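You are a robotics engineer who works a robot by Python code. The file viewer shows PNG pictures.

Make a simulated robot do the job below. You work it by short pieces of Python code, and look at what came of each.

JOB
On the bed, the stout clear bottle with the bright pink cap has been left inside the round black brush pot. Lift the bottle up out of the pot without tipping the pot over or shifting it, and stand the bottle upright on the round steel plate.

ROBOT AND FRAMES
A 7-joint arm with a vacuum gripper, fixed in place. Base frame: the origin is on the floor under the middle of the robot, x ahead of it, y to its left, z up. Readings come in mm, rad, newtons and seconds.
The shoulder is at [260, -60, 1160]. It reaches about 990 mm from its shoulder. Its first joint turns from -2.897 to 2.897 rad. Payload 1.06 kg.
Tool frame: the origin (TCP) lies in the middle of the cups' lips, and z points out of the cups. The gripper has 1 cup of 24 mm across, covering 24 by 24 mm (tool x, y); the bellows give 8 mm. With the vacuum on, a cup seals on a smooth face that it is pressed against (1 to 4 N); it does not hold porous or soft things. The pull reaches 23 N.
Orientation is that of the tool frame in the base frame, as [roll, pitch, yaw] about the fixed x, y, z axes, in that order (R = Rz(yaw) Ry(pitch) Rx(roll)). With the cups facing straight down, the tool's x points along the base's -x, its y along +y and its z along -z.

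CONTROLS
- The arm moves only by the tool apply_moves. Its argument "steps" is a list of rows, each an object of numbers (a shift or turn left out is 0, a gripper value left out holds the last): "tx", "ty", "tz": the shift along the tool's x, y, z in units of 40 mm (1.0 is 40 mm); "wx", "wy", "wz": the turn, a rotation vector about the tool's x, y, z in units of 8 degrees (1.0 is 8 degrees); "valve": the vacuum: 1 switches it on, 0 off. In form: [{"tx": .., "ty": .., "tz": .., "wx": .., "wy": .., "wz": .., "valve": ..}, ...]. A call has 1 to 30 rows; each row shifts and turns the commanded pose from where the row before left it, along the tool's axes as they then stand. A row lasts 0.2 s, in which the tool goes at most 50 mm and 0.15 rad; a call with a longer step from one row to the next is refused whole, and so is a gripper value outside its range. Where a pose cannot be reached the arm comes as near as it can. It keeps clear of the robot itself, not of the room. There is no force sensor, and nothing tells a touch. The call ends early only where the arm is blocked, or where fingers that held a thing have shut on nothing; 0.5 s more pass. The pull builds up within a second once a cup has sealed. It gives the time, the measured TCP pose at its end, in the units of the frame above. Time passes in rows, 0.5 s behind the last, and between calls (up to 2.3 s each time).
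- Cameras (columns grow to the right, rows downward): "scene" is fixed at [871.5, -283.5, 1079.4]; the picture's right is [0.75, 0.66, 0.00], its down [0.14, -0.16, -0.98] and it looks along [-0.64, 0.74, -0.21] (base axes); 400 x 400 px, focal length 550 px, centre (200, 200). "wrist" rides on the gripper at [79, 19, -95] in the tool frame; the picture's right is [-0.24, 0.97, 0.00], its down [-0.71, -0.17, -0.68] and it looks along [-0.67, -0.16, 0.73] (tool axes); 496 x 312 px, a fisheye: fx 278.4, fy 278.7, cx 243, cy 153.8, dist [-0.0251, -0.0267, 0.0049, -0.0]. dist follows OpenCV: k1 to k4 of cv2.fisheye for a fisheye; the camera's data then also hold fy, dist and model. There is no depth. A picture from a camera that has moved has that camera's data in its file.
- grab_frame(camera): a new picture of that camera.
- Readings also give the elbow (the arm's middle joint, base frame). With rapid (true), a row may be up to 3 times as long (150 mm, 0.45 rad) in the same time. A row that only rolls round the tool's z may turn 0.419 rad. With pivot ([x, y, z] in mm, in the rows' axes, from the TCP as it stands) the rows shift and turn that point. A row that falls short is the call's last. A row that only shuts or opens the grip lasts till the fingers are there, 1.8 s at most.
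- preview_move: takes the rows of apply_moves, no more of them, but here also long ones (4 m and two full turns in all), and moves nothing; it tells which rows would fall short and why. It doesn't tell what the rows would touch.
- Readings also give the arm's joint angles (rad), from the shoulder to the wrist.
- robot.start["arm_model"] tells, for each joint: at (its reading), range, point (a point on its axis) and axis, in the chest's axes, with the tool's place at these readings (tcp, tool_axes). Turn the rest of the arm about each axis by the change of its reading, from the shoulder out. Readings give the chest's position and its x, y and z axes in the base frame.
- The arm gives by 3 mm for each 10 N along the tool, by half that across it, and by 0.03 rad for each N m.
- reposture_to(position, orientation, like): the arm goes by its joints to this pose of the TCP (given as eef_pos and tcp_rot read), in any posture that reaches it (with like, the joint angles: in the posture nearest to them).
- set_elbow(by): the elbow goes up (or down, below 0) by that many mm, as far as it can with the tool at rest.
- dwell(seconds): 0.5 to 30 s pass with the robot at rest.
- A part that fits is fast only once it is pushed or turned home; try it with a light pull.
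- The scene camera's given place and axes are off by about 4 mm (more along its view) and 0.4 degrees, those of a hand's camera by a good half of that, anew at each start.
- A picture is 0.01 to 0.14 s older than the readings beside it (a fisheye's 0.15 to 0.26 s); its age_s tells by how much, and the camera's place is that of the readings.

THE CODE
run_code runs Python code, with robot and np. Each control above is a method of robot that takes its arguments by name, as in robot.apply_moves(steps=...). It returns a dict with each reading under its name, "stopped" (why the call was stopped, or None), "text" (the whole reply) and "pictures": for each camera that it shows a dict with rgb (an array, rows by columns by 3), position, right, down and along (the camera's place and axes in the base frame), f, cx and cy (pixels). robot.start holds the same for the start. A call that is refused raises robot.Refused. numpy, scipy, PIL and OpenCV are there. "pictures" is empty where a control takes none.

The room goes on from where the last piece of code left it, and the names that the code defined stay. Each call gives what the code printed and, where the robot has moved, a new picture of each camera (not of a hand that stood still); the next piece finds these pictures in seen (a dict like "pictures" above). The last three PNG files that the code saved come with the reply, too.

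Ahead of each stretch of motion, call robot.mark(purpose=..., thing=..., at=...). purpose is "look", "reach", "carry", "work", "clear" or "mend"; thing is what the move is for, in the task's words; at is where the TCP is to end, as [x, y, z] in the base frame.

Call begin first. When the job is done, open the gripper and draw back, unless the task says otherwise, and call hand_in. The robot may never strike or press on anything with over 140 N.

Request:
begin()

```text
The code runs in /workdir/runs/start0.
clock: 0.0
eef_pos: [390.4, 374.0, 965.9]
tcp_rot: [3.142, 0.001, -3.14]
joint angles: [-1.412, 0.581, 0.026, 2.143, -0.035, 0.419, 1.464]
elbow: [299.5, 196.3, 1483.6]
chest position: [261.2, 1.0, 1160.2]
chest axes: [[1.0, 0.0, -0.0008], [0.0, 1.0, -0.0007], [0.0008, 0.0007, 1.0]]
at 0 s; pictures: scene, wrist
```

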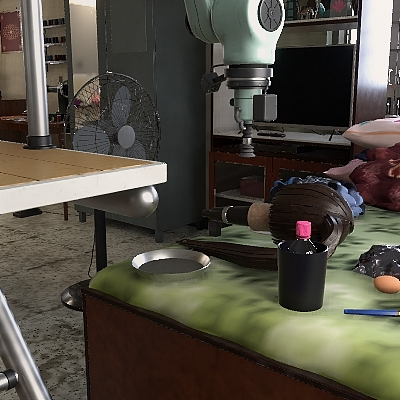

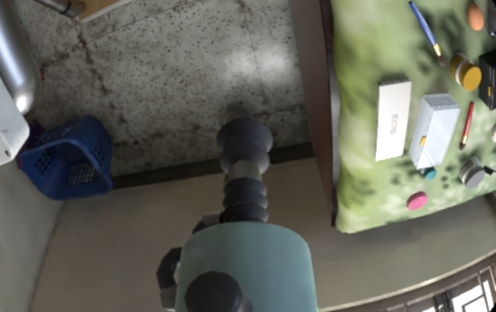

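```python
from PIL import Image
import cv2
print(robot.start.keys())
for k,v in robot.start.items():
    if k!='pictures': print(k,v)
for c,p in robot.start['pictures'].items():
    print(c,{k:v for k,v in p.items() if k!='rgb'})
s=robot.start['pictures']['scene']['rgb']; w=robot.start['pictures']['wrist']['rgb']
Image.fromarray(s).resize((1200,1200),Image.LANCZOS).save('s.png')
Image.fromarray(w).resize((1488,936),Image.LANCZOS).save('w.png')
Image.fromarray(s[200:330,250:360]).resize((990,1170),Image.BICUBIC).save('sz.png')
```

```text
dict_keys(['stopped', 'text', 'clock', 'eef_pos', 'tcp_rot', 'joint angles', 'elbow', 'chest position', 'chest axes', 'pictures', 'arm_model'])
stopped None
text clock: 0.0
eef_pos: [390.4, 374.0, 965.9]
tcp_rot: [3.142, 0.001, -3.14]
joint angles: [-1.412, 0.581, 0.026, 2.143, -0.035, 0.419, 1.464]
elbow: [299.5, 196.3, 1483.6]
chest position: [261.2, 1.0, 1160.2]
chest axes: [[1.0, 0.0, -0.0008], [0.0, 1.0, -0.0007], [0.0008, 0.0007, 1.0]]
clock 0.0
eef_pos [390.4, 374.0, 965.9]
tcp_rot [3.142, 0.001, -3.14]
joint angles [-1.412, 0.581, 0.026, 2.143, -0.035, 0.419, 1.464]
elbow [299.5, 196.3, 1483.6]
chest position [261.2, 1.0, 1160.2]
chest axes [[1.0, 0.0, -0.0008], [0.0, 1.0, -0.0007], [0.0008, 0.0007, 1.0]]
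arm_model {'at': [-1.41215, 0.5805, 0.02566, 2.14309, -0.03456, 0.41836, 1.46503], 'range': [[-2.86234, 2.86234], [-1.46608, 2.05949], [-2.56563, 2.56563], [0.03491, 2.56563], [-2.86234, 2.86234], [-2.00713, 2.00713], [-3.00197, 3.00197]], 'point': [[-0.8, -60.7, -149.5], [-0.9, -60.8, 0.5], [9.7, 6.3, 104.3], [38.9, 195.7, 324.7], [49.1, 278.9, 233.6], [127.7, 372.6, 6.0], [127.8, 372.6, -64.0]], 'axis': [[0.0008, 0.0007, -1.0], [-0.9874, 0.158, -0.0007], [0.086, 0.541, 0.8366], [-0.9905, 0.1368, 0.0133], [0.0436, 0.4046, -0.9134], [-0.9944, 0.1055, -0.0007], [0.0008, 0.0007, -1.0]], 'slides': [False, False, False, False, False, False, False], 'tcp': [127.9, 372.7, -192.0], 'tool_axes': [[-1.0, -0.0001, -0.0008], [-0.0001, 1.0, 0.0007], [0.0008, 0.0007, -1.0]]}
scene {'position': array([ 871.5, -283.5, 1079.4]), 'right': array([0.7539, 0.657 , 0.    ]), 'down': array([ 0.1406, -0.1613, -0.9768]), 'along': array([-0.6418,  0.7364, -0.214 ]), 'f': 549.5, 'cx': 200.0, 'cy': 200.0, 'age_s': 0.114}
wrist {'position': array([ 310.8,  392.6, 1061.7]), 'right': array([2.366e-01, 9.716e-01, 4.000e-04]), 'down': array([ 0.7082, -0.1728,  0.6845]), 'along': array([ 0.6651, -0.1616, -0.7291]), 'f': 278.4, 'cx': 243.0, 'cy': 153.8, 'fy': 278.7, 'dist': array([-0.0251, -0.0267,  0.0049, -0.    ]), 'model': 'fisheye', 'age_s': 0.159}
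at 0 s; pictures: s.png, w.png, sz.png
```

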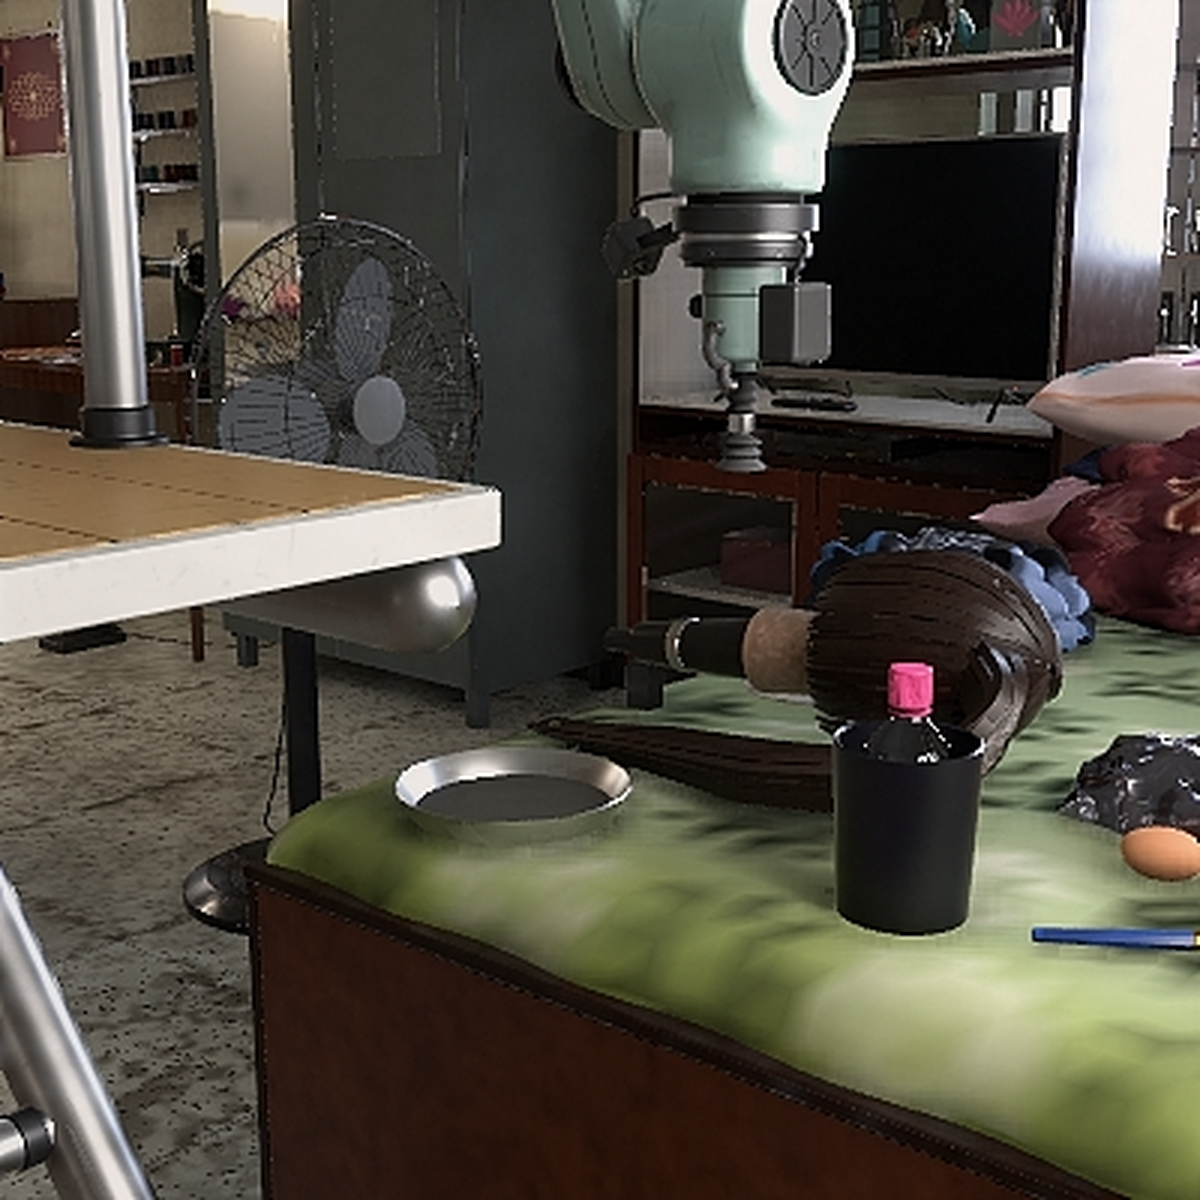

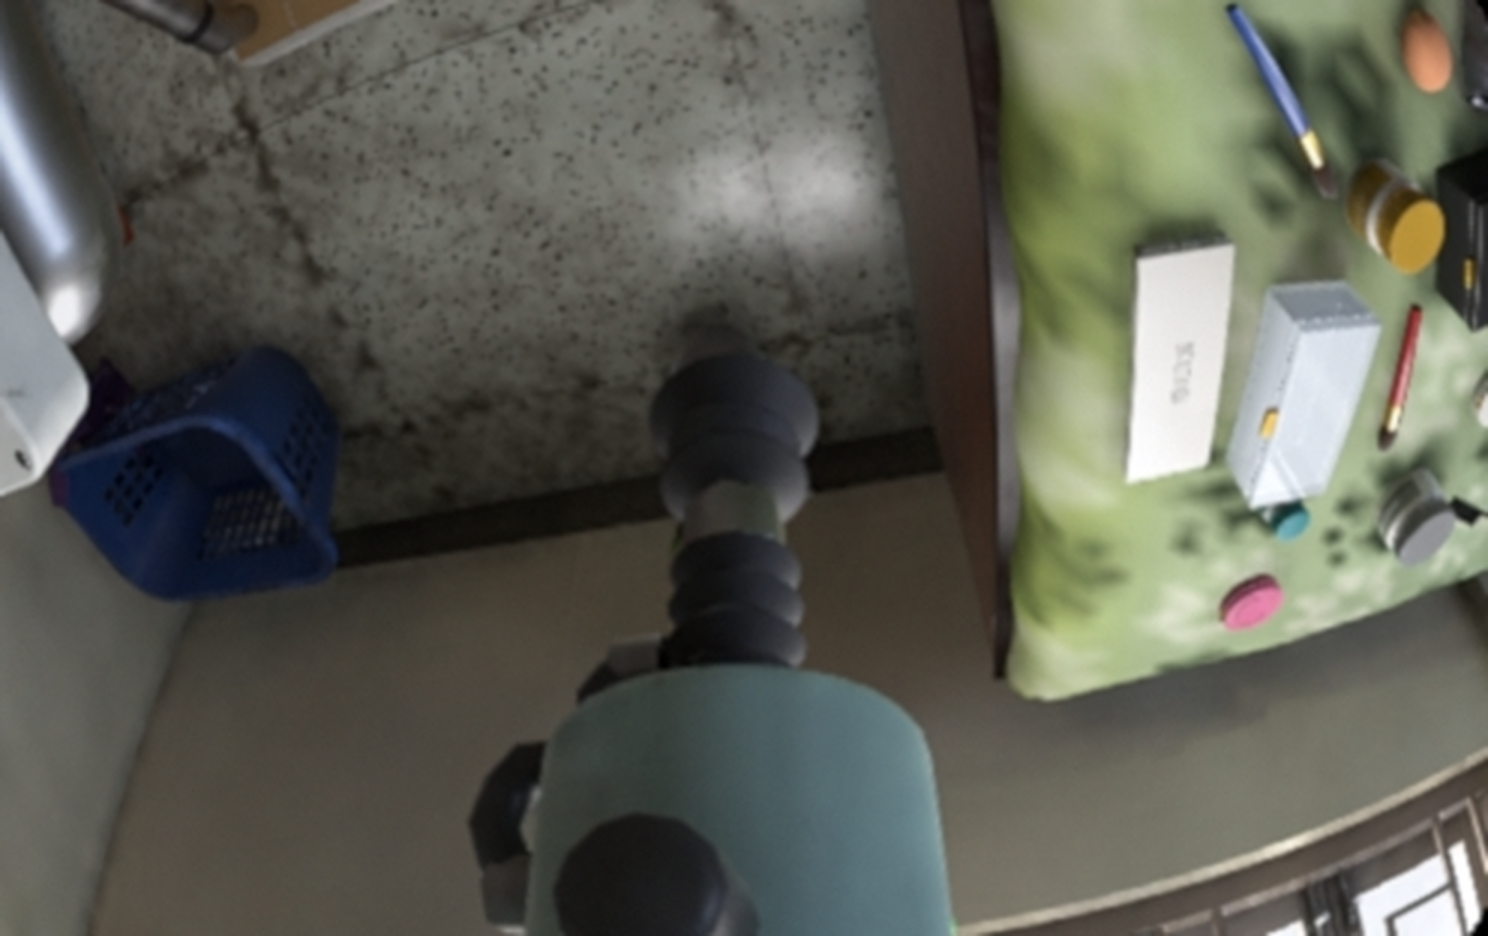

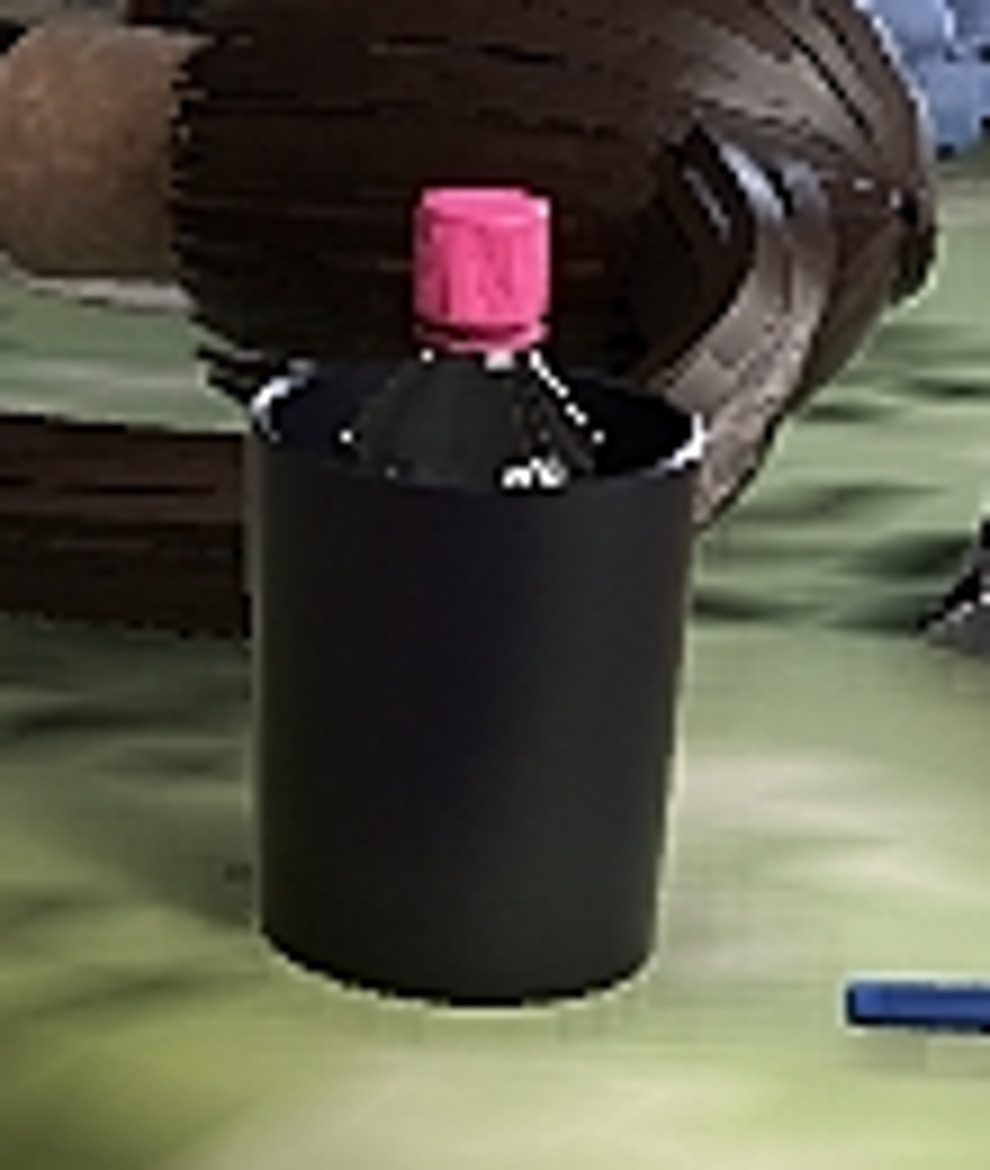

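```python
def ray(p,u,v):
    if p.get('model')=='fisheye':
        K=np.array([[p['f'],0,p['cx']],[0,p['fy'],p['cy']],[0,0,1.]])
        xd=(u-p['cx'])/p['f']; yd=(v-p['cy'])/p['fy']; td=np.hypot(xd,yd); k=p['dist']; t=td
        for _ in range(30):
            f=t*(1+k[0]*t**2+k[1]*t**4+k[2]*t**6+k[3]*t**8)-td
            df=1+3*k[0]*t**2+5*k[1]*t**4+7*k[2]*t**6+9*k[3]*t**8
            t-=f/df
        d=np.array([np.sin(t)*xd/max(td,1e-9),np.sin(t)*yd/max(td,1e-9),np.cos(t)])
    else:
        d=np.array([(u-p['cx'])/p['f'],(v-p['cy'])/p['f'],1.])
    r=d[0]*np.array(p['right'])+d[1]*np.array(p['down'])+d[2]*np.array(p['along'])
    return np.array(p['position'],float), r/np.linalg.norm(r)
def proj(p,X):
    X=np.atleast_2d(X)-np.array(p['position'])
    x=X@np.array(p['right']);y=X@np.array(p['down']);z=X@np.array(p['along'])
    if p.get('model')=='fisheye':
        r=np.hypot(x,y);t=np.arctan2(r,z);k=p['dist']
        td=t*(1+k[0]*t**2+k[1]*t**4+k[2]*t**6+k[3]*t**8)
        return np.stack([p['cx']+p['f']*td*x/r,p['cy']+p['fy']*td*y/r],1)
    return np.stack([p['cx']+p['f']*x/z,p['cy']+p['f']*y/z],1)
def tri(*rays):
    A=np.zeros((3,3));b=np.zeros(3)
    for o,d in rays:
        M=np.eye(3)-np.outer(d,d);A+=M;b+=M@o
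    X=np.linalg.solve(A,b)
    return X,[np.linalg.norm(np.cross(X-o,d)) for o,d in rays]
def onz(r,z):
    o,d=r;return o+d*(z-o[2])/d[2]
S0=robot.start['pictures']['scene'];W0=robot.start['pictures']['wrist']
np.set_printoptions(precision=2,suppress=True)
print('brush end',tri(ray(S0,344.3,311.5),ray(W0,410.5,2.5)))
print('egg',tri(ray(S0,388,284.3),ray(W0,476,17)))
print('tcp',proj(S0,robot.start['eef_pos']),proj(W0,robot.start['eef_pos']))
for z in (680,700,720,740):
    print(z,'pot front',onz(ray(S0,301,311.5),z),'plate',onz(ray(S0,171,268),z))
Image.fromarray(s[235:295,120:225]).resize((1260,720),Image.BICUBIC).save('pz.png')
Image.fromarray(s[110:170,220:280]).resize((960,960),Image.BICUBIC).save('tz.png')
```

```text
brush end (array([426.41, 654.65, 637.69]), [np.float64(0.4718851080138444), np.float64(0.4718851080139834)])
egg (array([443.03, 823.2 , 649.05]), [np.float64(0.3916311471509734), np.float64(0.3916311471511849)])
tcp [[246.58 157.75]] [[244.6  140.54]]
680 pot front [411.54 515.32 680.  ] plate [ 79.34 529.62 680.  ]
700 pot front [434.58 475.32 700.  ] plate [119.01 488.91 700.  ]
720 pot front [457.61 435.32 720.  ] plate [158.68 448.19 720.  ]
740 pot front [480.64 395.32 740.  ] plate [198.34 407.47 740.  ]
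at 0 s; pictures: pz.png, tz.png
```

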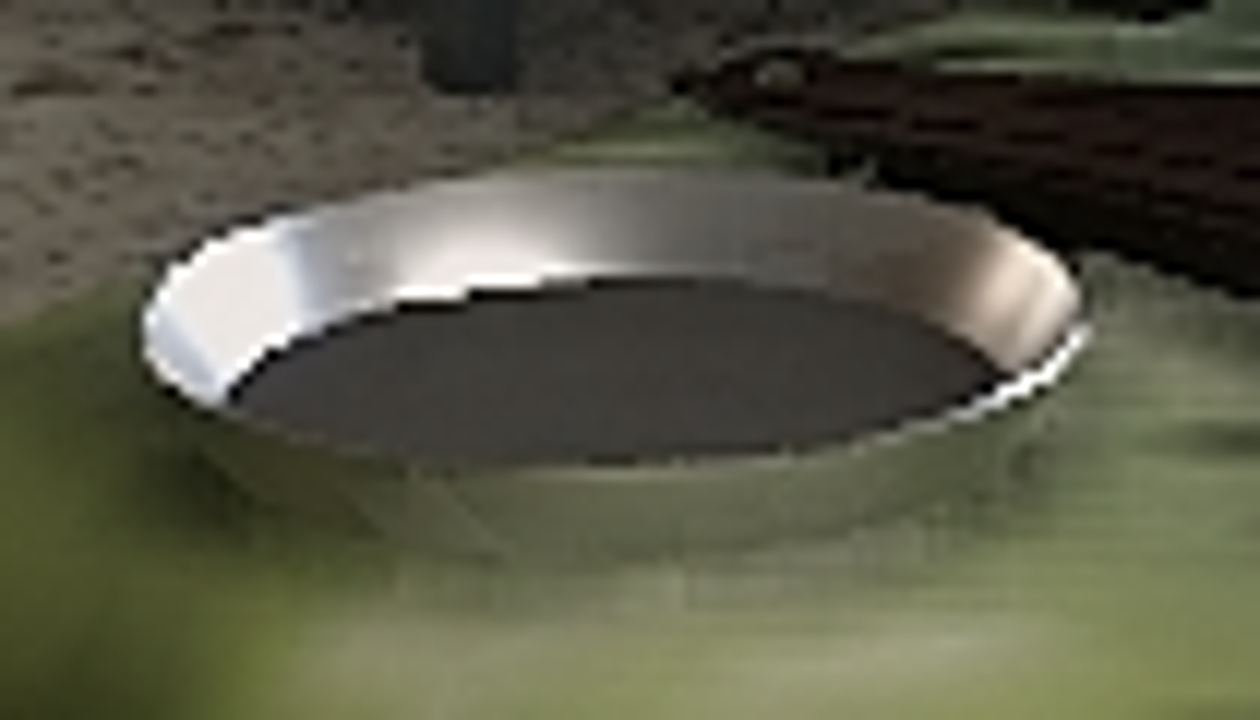

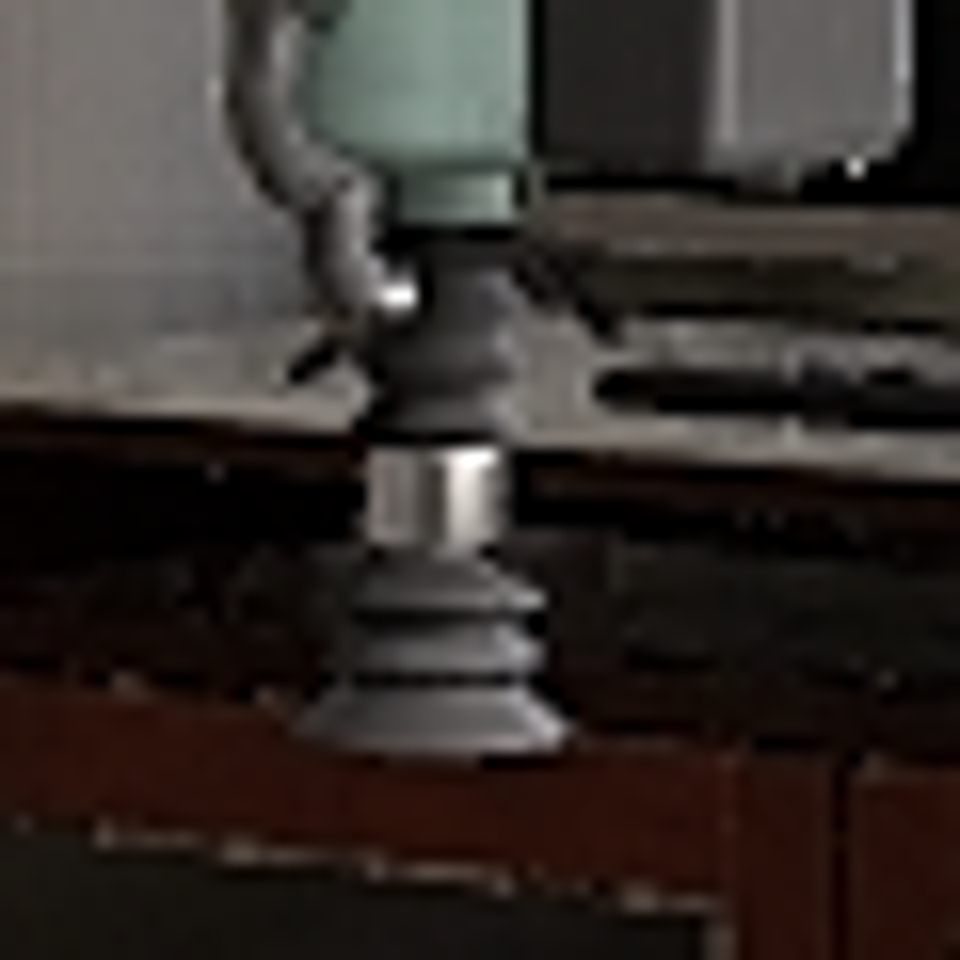

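```python
from scipy.optimize import least_squares
from scipy.spatial.transform import Rotation as Rot
def fitcircle(p,pts,z):
    P=np.array([onz(ray(p,u,v),z)[:2] for u,v in pts])
    def res(x):
        th=np.linspace(0,2*np.pi,1440)
        C=proj(p,np.stack([x[0]+x[2]*np.cos(th),x[1]+x[2]*np.sin(th),0*th+z],1))
        out=[]
        for q in pts:
            i=np.argmin(np.linalg.norm(C-q,axis=1)); t=C[(i+1)%1439]-C[(i-1)%1439]; t/=np.linalg.norm(t)
            d=np.array(q)-C[i]; out.append(d[0]*t[1]-d[1]*t[0])
        return out
    x0=[*P.mean(0),np.linalg.norm(P-P.mean(0),axis=1).mean()]
    r=least_squares(res,x0,diff_step=1e-4);return r.x,np.abs(r.fun).max()
potb=[(250+u/9,200+v/9) for u,v in [(262,935),(300,965),(380,995),(480,1004),(570,992),(630,968),(655,935)]]
print('pot bottom',fitcircle(S0,potb,632))
plr=[(120+u/12,235+v/12) for u,v in [(142,325),(200,250),(320,203),(470,177),(620,168),(800,177),(960,210),(1060,260),(1088,320),(1020,390),(880,440),(620,470),(400,460),(220,410)]]
for z in (645,650,655):print('plate rim',z,fitcircle(S0,plr,z))
for z in (790,800,810,820): print('cap',z,onz(ray(S0,250+484/9,200+202/9),z))
for z in (750,760,770): print('rim',z,onz(ray(S0,250+477/9,200+425/9),z))
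```

```text
pot bottom (array([330.68, 650.14,  45.37]), np.float64(0.4170623426562097))
plate rim 645 (array([-26.73, 640.03,  96.52]), np.float64(0.14941081620337074))
plate rim 650 (array([-16.39, 629.4 ,  95.41]), np.float64(0.149410676644876))
plate rim 655 (array([ -6.05, 618.77,  94.3 ]), np.float64(0.14941053338140442))
cap 790 [308.79 689.79 790.  ]
cap 800 [328.24 656.16 800.  ]
cap 810 [347.68 622.53 810.  ]
cap 820 [367.12 588.9  820.  ]
rim 750 [331.53 651.48 750.  ]
rim 760 [347.92 623.09 760.  ]
rim 770 [364.32 594.71 770.  ]
at 0 s; pictures: none, as the robot has not moved
```

```python
def Rof(r): return Rot.from_euler('xyz',r['tcp_rot']).as_matrix()
def rows_from(pts,R,valve=None):
    out=[]
    for a,b in zip(pts[:-1],pts[1:]):
        d=R.T@(np.array(b)-np.array(a))/40
        row={'tx':float(d[0]),'ty':float(d[1]),'tz':float(d[2])}
        if valve is not None: row['valve']=valve
        out.append(row)
    return out
def ease(a,b,n):
    s=np.linspace(0,1,n+1); s=0.5-0.5*np.cos(np.pi*s)
    return np.array(a)+np.outer(s,np.array(b)-np.array(a))
Rd=np.diag([-1.,1,-1])
cur=robot.start
tgt=np.array([330,650,850.])
rows=rows_from(ease(cur['eef_pos'],tgt,11),Rd,0)
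pv=robot.preview_move(steps=rows);print(pv['text'])
print(robot.preview_move(steps=rows_from([cur['eef_pos'],tgt,[330,650,795],[330,650,950],[-16,629,950],[-16,629,795]],Rd))['text'])
```

```text
every row is in reach
every row is in reach
at 0 s; pictures: scene, wrist
```

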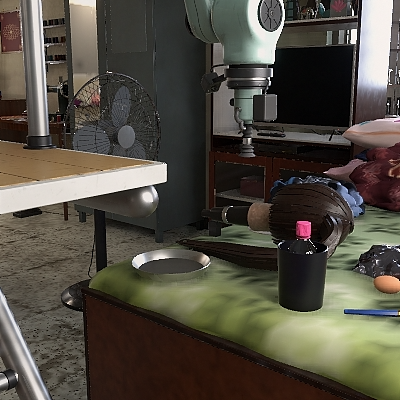

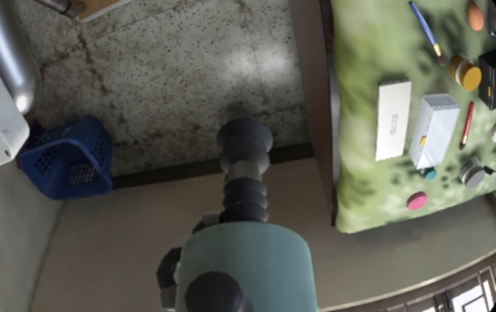

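```python
robot.mark(purpose='reach',thing='the stout clear bottle with the bright pink cap',at=[330,650,850])
r1=robot.apply_moves(steps=rows);print(r1['text'])
cmd=tgt.copy()
```

```text
clock: 3.2
eef_pos: [329.4, 647.5, 850.3]
tcp_rot: [-3.14, -0.001, -3.14]
joint angles: [-1.518, 1.227, 0.108, 1.073, -0.136, 0.848, 1.644]
elbow: [275.5, 339.3, 1261.0]
joints allow a turn about the tool's z of: [1.571, -5.236]
chest position: [260.2, 1.5, 1160.6]
chest axes: [[1.0, 0.0, -0.0007], [0.0, 1.0, -0.0012], [0.0007, 0.0012, 1.0]]
at 3 s; pictures: scene, wrist
```

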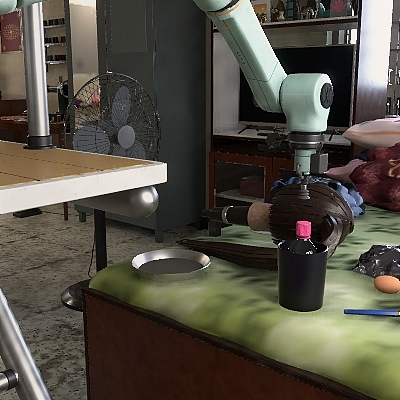

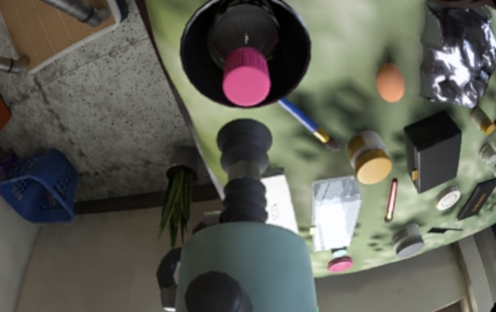

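```python
def grab(cam,n=1):
    ps=[robot.grab_frame(camera=cam) for _ in range(n)]
    p=dict(ps[-1]['pictures'][cam]); p['rgb']=np.mean([q['pictures'][cam]['rgb'].astype(float) for q in ps],0).round().astype(np.uint8)
    return p,ps[-1]
S1,a=grab('scene',3);W1,a=grab('wrist',3);print(a['text'])
print({k:v for k,v in W1.items() if k!='rgb'})
def zoom(p,x0,y0,x1,y1,k,name,curves=()):
    im=np.array(Image.fromarray(p['rgb'][y0:y1,x0:x1]).resize(((x1-x0)*k,(y1-y0)*k),Image.BICUBIC))
    for C in curves:
        for q in np.atleast_2d(C): cv2.circle(im,(int(round((q[0]-x0)*k)),int(round((q[1]-y0)*k))),1,(0,255,255),-1)
    Image.fromarray(im).save(name)
zoom(W1,170,0,320,190,6,'w.png',[proj(W1,r1['eef_pos'])]);zoom(S1,275,175,335,260,12,'s.png',[proj(S1,r1['eef_pos'])])
```

```text
taken
{'position': array([249.1, 667.8, 945.1]), 'right': array([ 0.24,  0.97, -0.  ]), 'down': array([ 0.71, -0.17,  0.68]), 'along': array([ 0.66, -0.16, -0.73]), 'f': 278.4, 'cx': 243.0, 'cy': 153.8, 'fy': 278.7, 'dist': array([-0.03, -0.03,  0.  , -0.  ]), 'model': 'fisheye', 'age_s': 0.178}
at 3 s; pictures: w.png, s.png
```

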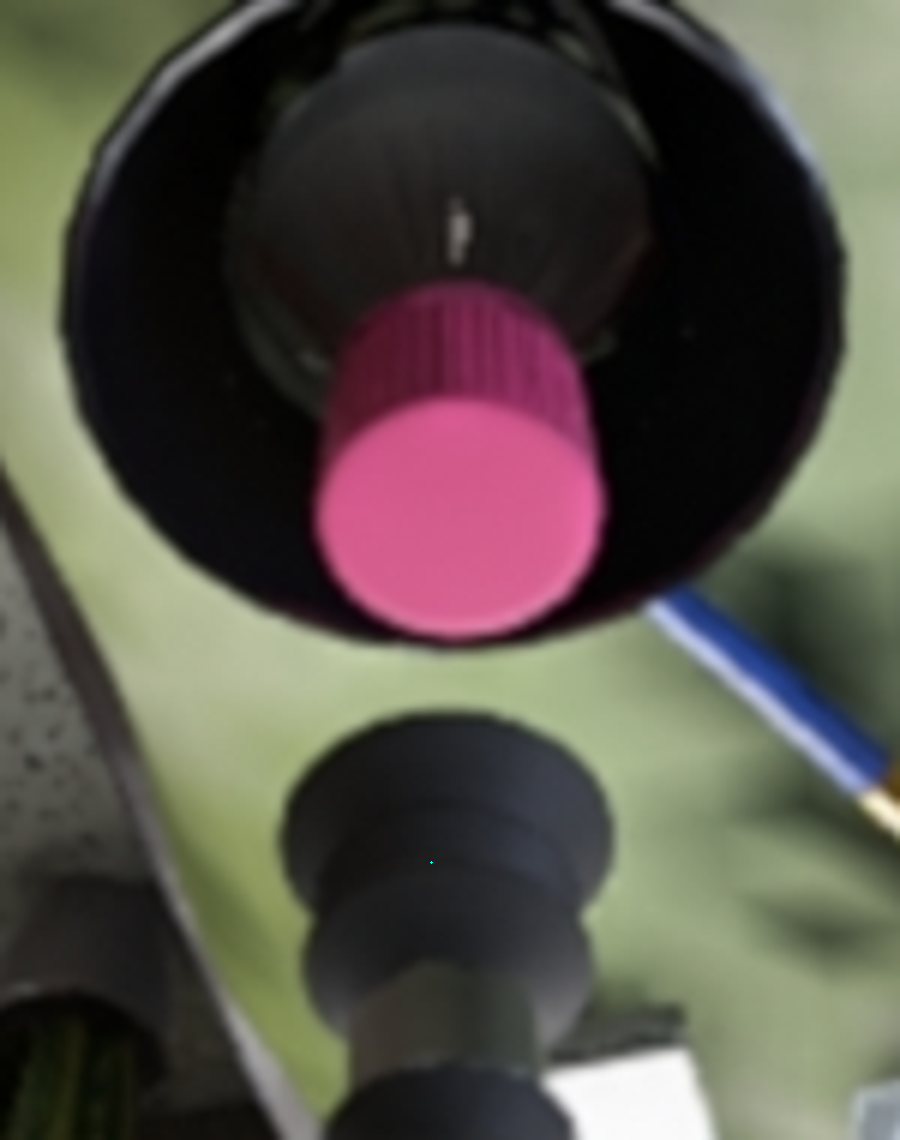

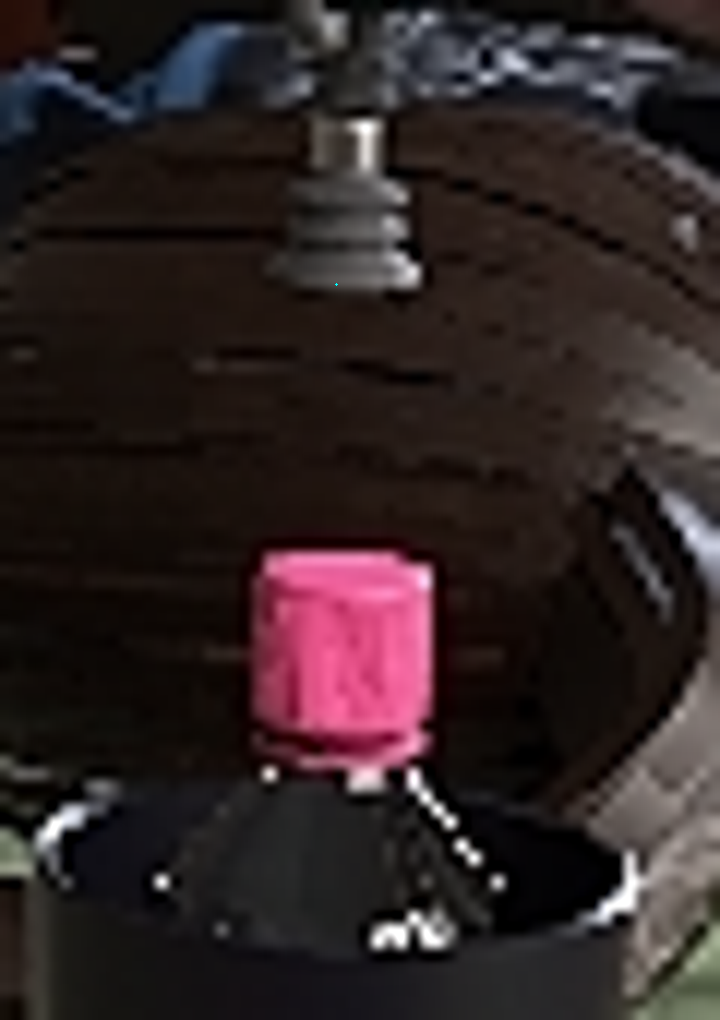

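```python
print(r1['pictures'].keys(), r1['eef_pos'], proj(W1,r1['eef_pos']))
capw=[(170+u/6,v/6) for u,v in [(316,515),(330,462),(380,417),(457,398),(535,414),(588,458),(605,510),(585,575),(535,618),(460,637),(385,620),(335,575)]]
cupw=[(170+u/6,v/6) for u,v in [(281,842),(296,785),(355,730),(445,708),(535,727),(595,778),(614,835),(600,885),(296,893)]]
print('cup',fitcircle(W1,cupw,850.3))
for z in (795,798,800,802,805):
    c,e=fitcircle(W1,capw,z); print(z,c,e,(proj(S1,[c[0],c[1],z])[0]-[275,175])*12)
print('tcp in scene',(proj(S1,r1['eef_pos'])[0]-[275,175])*12,'seen ~ (345,275); cap top seen ~(346,571)')
potw=[(170+u/6,v/6) for u,v in [(62,300),(95,150),(160,60),(100,460),(180,555),(290,620),(450,650),(620,612),(760,520),(825,400),(847,290),(815,150),(740,50)]]
for z in (745,750,755): print('pot',z,fitcircle(W1,potw,z))
print('egg',tri(ray(W1,390,83),ray(W0,476,17),ray(S0,388,284.3)))
print('brush tip',tri(ray(W1,338,150),ray(W0,443.5,65.5)))
```

```text
dict_keys([]) [329.4, 647.5, 850.3] [[241.88 143.75]]
cup (array([327.91, 649.08,  12.46]), np.float64(0.26492168684549927))
795 [331.82 649.64  14.57] 0.6736884459793967 [342.46 609.74]
798 [330.17 650.01  14.28] 0.6736921821967321 [335.62 590.15]
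800 [329.06 650.25  14.08] 0.6736951972078968 [331.06 577.1 ]
802 [327.96 650.49  13.89] 0.67369890297791 [326.5  564.06]
805 [326.31 650.85  13.6 ] 0.6737044928500113 [319.67 544.53]
tcp in scene [336.39 284.13] seen ~ (345,275); cap top seen ~(346,571)
pot 745 (array([330.25, 649.58,  50.95]), np.float64(0.7506158847385682))
pot 750 (array([328.23, 650.03,  49.68]), np.float64(0.7506154131167458))
pot 755 (array([326.2 , 650.49,  48.41]), np.float64(0.7506149340239028))
egg (array([442.57, 821.5 , 648.99]), [np.float64(2.255305066964215), np.float64(0.8968516032176888), np.float64(1.5548600893604791)])
brush tip (array([559.48, 745.63, 634.88]), [np.float64(0.2708245575753234), np.float64(0.27082455757523755)])
at 3 s; pictures: none, as the robot has not moved
```

```python
t2=cmd+[1.3,1.1,-44]
robot.mark(purpose='reach',thing='the bright pink cap of the bottle',at=[330.7,648.6,806])
r2=robot.apply_moves(steps=rows_from(ease(cmd,t2,5),Rd,0));cmd=t2;print(r2['text'])
S2,a=grab('scene',3);W2,a=grab('wrist',3)
zoom(W2,190,70,300,190,9,'w.png',[proj(W2,r2['eef_pos'])]);zoom(S2,275,175,335,260,12,'s.png',[proj(S2,r2['eef_pos'])])
```

```text
clock: 4.5
eef_pos: [331.5, 650.9, 806.3]
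tcp_rot: [-3.14, -0.001, -3.14]
joint angles: [-1.515, 1.316, 0.112, 1.009, -0.147, 0.826, 1.644]
elbow: [276.3, 349.6, 1226.1]
joints allow a turn about the tool's z of: [1.571, -5.061]
chest position: [260.2, 1.5, 1160.6]
chest axes: [[1.0, 0.0, -0.0008], [0.0, 1.0, -0.0012], [0.0008, 0.0012, 1.0]]
at 5 s; pictures: scene, wrist, w.png, s.png
```

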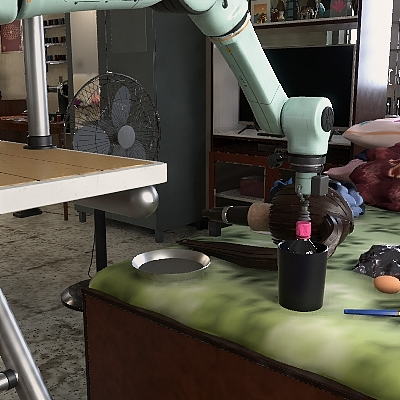

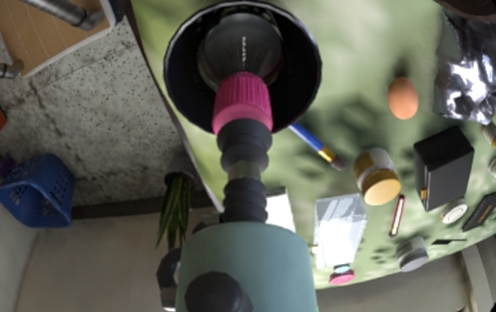

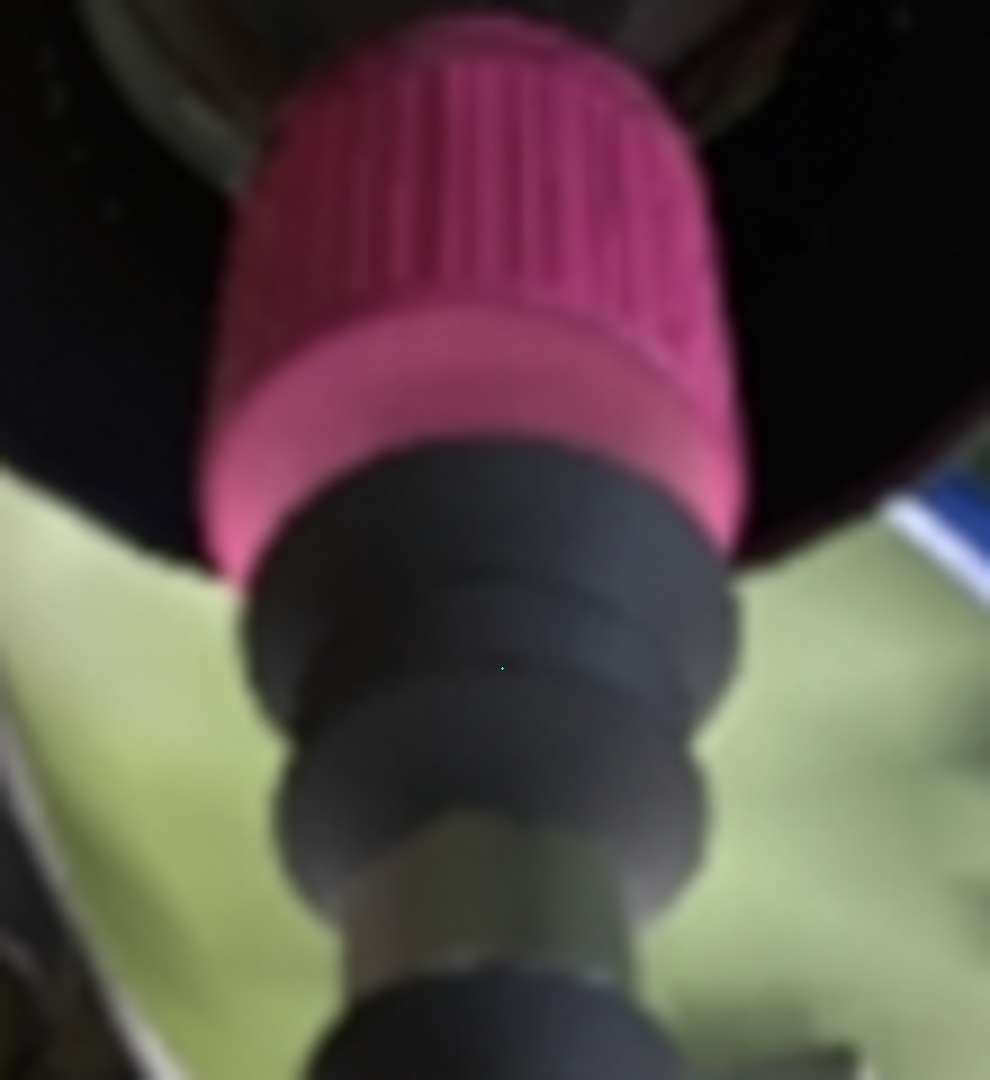

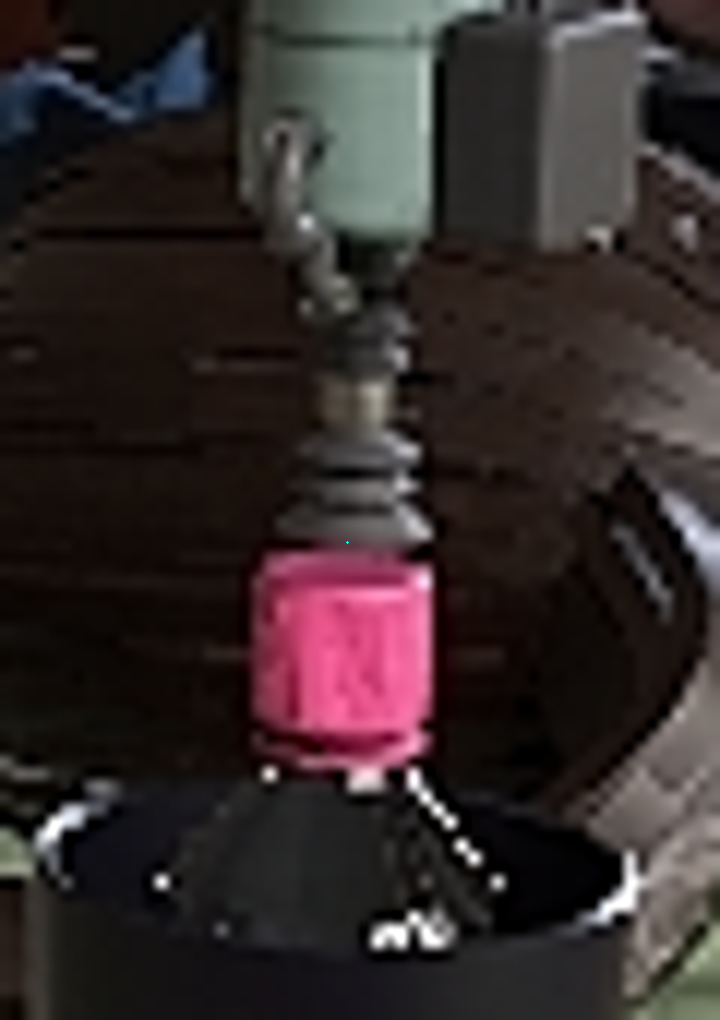

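```python
capw2=[(190+u/9,70+v/9) for u,v in [(200,505),(215,445),(270,372),(360,322),(470,302),(580,322),(670,375),(728,440),(746,505),(212,562)]]
print('cup',fitcircle(W2,cupw,806.3))
for z in (797,798,799,800,801,802):
    c,e=fitcircle(W2,capw2,z); print(z,c,e,(proj(S2,[c[0],c[1],z])[0]-[275,175])*12)
c,_=fitcircle(W2,cupw,806.3);print((proj(S2,[c[0],c[1],806.3])[0]-[275,175])*12,'cup seen ~(354,533); cap (346,571)')
```

```text
cup (array([329.33, 650.84,  12.3 ]), np.float64(0.279553205680154))
797 [329.84 649.78  14.18] 0.4686609602167102 [332.96 595.91]
798 [329.08 649.97  14.04] 0.4686588519680228 [329.79 589.09]
799 [328.32 650.16  13.9 ] 0.46865672723029994 [326.62 582.28]
800 [327.56 650.35  13.77] 0.46865458589594733 [323.45 575.47]
801 [326.8  650.54  13.63] 0.46865242784677197 [320.28 568.67]
802 [326.03 650.73  13.49] 0.46865025296190505 [317.12 561.87]
[335.85 539.95] cup seen ~(354,533); cap (346,571)
at 5 s; pictures: none, as the robot has not moved
```

```python
t3=cmd+[-0.9,-0.7,-11.3]
robot.mark(purpose='reach',thing='the bright pink cap of the bottle',at=[330.4,650,795])
pts=[cmd,cmd+[-0.7,-0.55,-4],cmd+[-0.9,-0.7,-8.3],t3]
rows=rows_from(pts,Rd,1);rows[0]['valve']=0
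rows+=[{'valve':1}]*2
r3=robot.apply_moves(steps=rows);cmd=t3;print(r3['text'])
S3,a=grab('scene',3);W3,a=grab('wrist',3)
zoom(W3,190,70,300,190,9,'w.png',[proj(W3,r3['eef_pos'])]);zoom(S3,275,175,335,260,12,'s.png',[proj(S3,r3['eef_pos'])])
```

```text
clock: 5.6
eef_pos: [329.0, 650.2, 798.3]
tcp_rot: [3.142, 0.001, -3.14]
joint angles: [-1.518, 1.333, 0.112, 0.998, -0.148, 0.817, 1.648]
elbow: [277.8, 351.4, 1219.5]
joints allow a turn about the tool's z of: [1.571, -5.061]
chest position: [259.8, -0.6, 1159.4]
chest axes: [[1.0, 0.0, -0.0006], [0.0, 1.0, -0.0004], [0.0006, 0.0004, 1.0]]
at 6 s; pictures: scene, wrist, w.png, s.png
```

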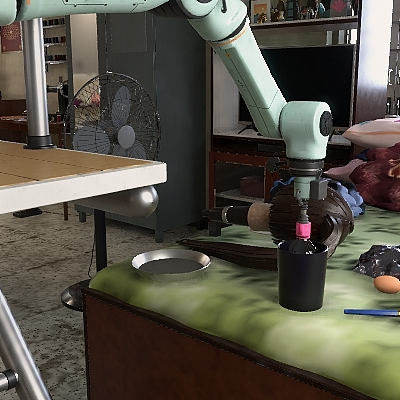

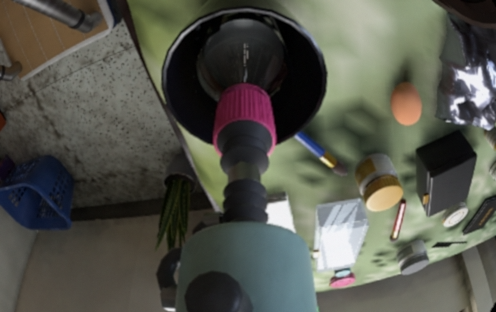

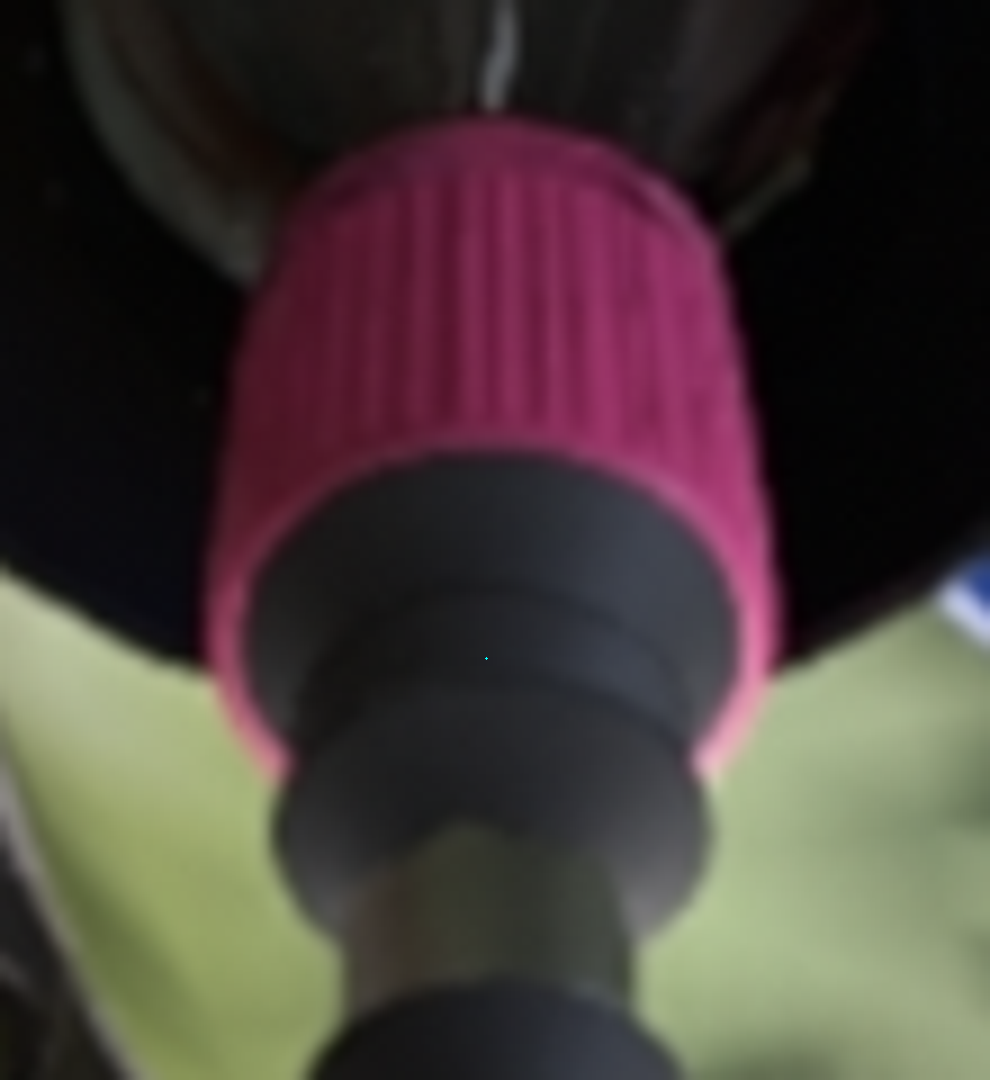

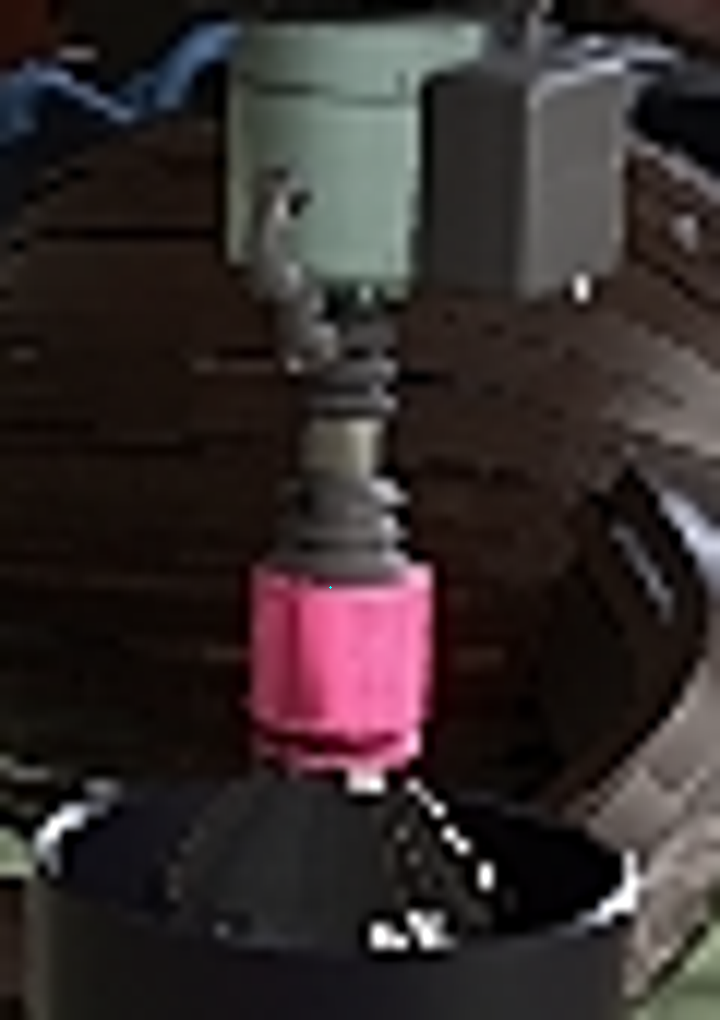

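```python
t4=cmd+[0,0,152]
robot.mark(purpose='carry',thing='the stout clear bottle with the bright pink cap',at=[330,650,947])
r4=robot.apply_moves(steps=rows_from(ease(cmd,t4,11),Rd,1));cmd=t4;print(r4['text'])
S4,a=grab('scene',3);W4,a=grab('wrist',3)
zoom(S4,255,130,355,320,6,'s.png',[proj(S4,r4['eef_pos'])])
```

```text
clock: 8.3
eef_pos: [328.3, 648.7, 947.6]
tcp_rot: [-3.138, -0.002, -3.141]
joint angles: [-1.504, 1.068, 0.129, 1.121, -0.136, 0.963, 1.646]
elbow: [280.9, 320.7, 1322.1]
joints allow a turn about the tool's z of: [1.571, -5.236]
chest position: [259.9, -0.3, 1159.3]
chest axes: [[1.0, 0.0, -0.0007], [0.0, 1.0, -0.0007], [0.0007, 0.0007, 1.0]]
at 8 s; pictures: scene, wrist, s.png
```

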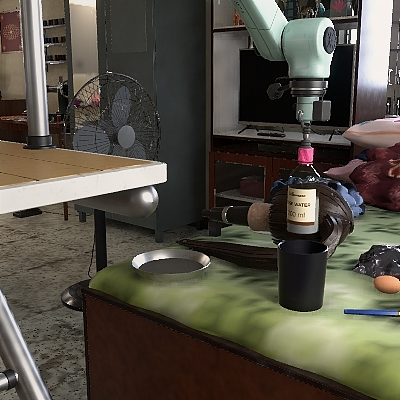

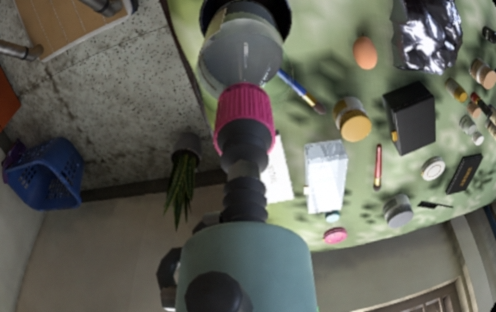

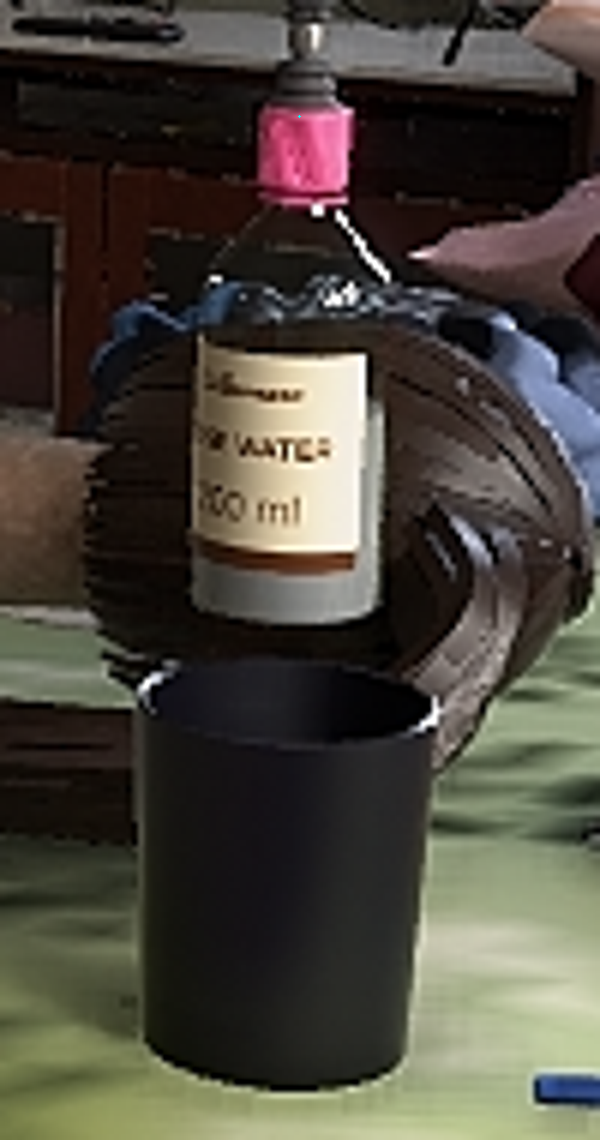

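```python
bb=[(255+u/6,130+v/6) for u,v in [(191,600),(215,615),(250,622),(290,625),(335,622),(365,614),(383,600)]]
for z in (780,783,786,789): print('bottle bottom',z,fitcircle(S4,bb,z))
plf=[(120+u/12,235+v/12) for u,v in [(226,398),(270,355),(350,320),(470,295),(620,278),(760,281),(880,303),(960,335),(1005,372)]]
for z in (632,634,636): print('plate floor',z,fitcircle(S0,plf,z))
for z in (650,652,654,656): print('plate rim',z,fitcircle(S0,plr,z))
S4,a=grab('scene',6)
zoom(S4,110,190,290,300,7,'s.png')
print('tail tip',onz(ray(S0,178,242),640),'tail mid',onz(ray(S0,250,266),632),'head',onz(ray(S0,305,215),725))
```

```text
bottle bottom 780 (array([317.04, 671.06,  32.86]), np.float64(0.4356410189951739))
bottle bottom 783 (array([322.6 , 661.5 ,  32.53]), np.float64(0.4356444946928306))
bottle bottom 786 (array([328.15, 651.93,  32.2 ]), np.float64(0.43564877811278263))
bottle bottom 789 (array([333.71, 642.37,  31.87]), np.float64(0.43565297376045725))
plate floor 632 (array([-10.83, 625.25,  80.26]), np.float64(0.3536431953499501))
plate floor 634 (array([ -6.89, 621.19,  79.9 ]), np.float64(0.3536431719879182))
plate floor 636 (array([ -2.94, 617.12,  79.54]), np.float64(0.3536431484049187))
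plate rim 650 (array([-16.39, 629.4 ,  95.41]), np.float64(0.149410676644876))
plate rim 652 (array([-12.25, 625.15,  94.97]), np.float64(0.14941061987098583))
plate rim 654 (array([ -8.12, 620.9 ,  94.52]), np.float64(0.14941056238893446))
plate rim 656 (array([ -3.98, 616.65,  94.08]), np.float64(0.1494105041989523))
tail tip [-135.04  778.65  640.  ] tail mid [120.28 765.46 632.  ] head [144.18 979.3  725.  ]
at 8 s; pictures: s.png
```

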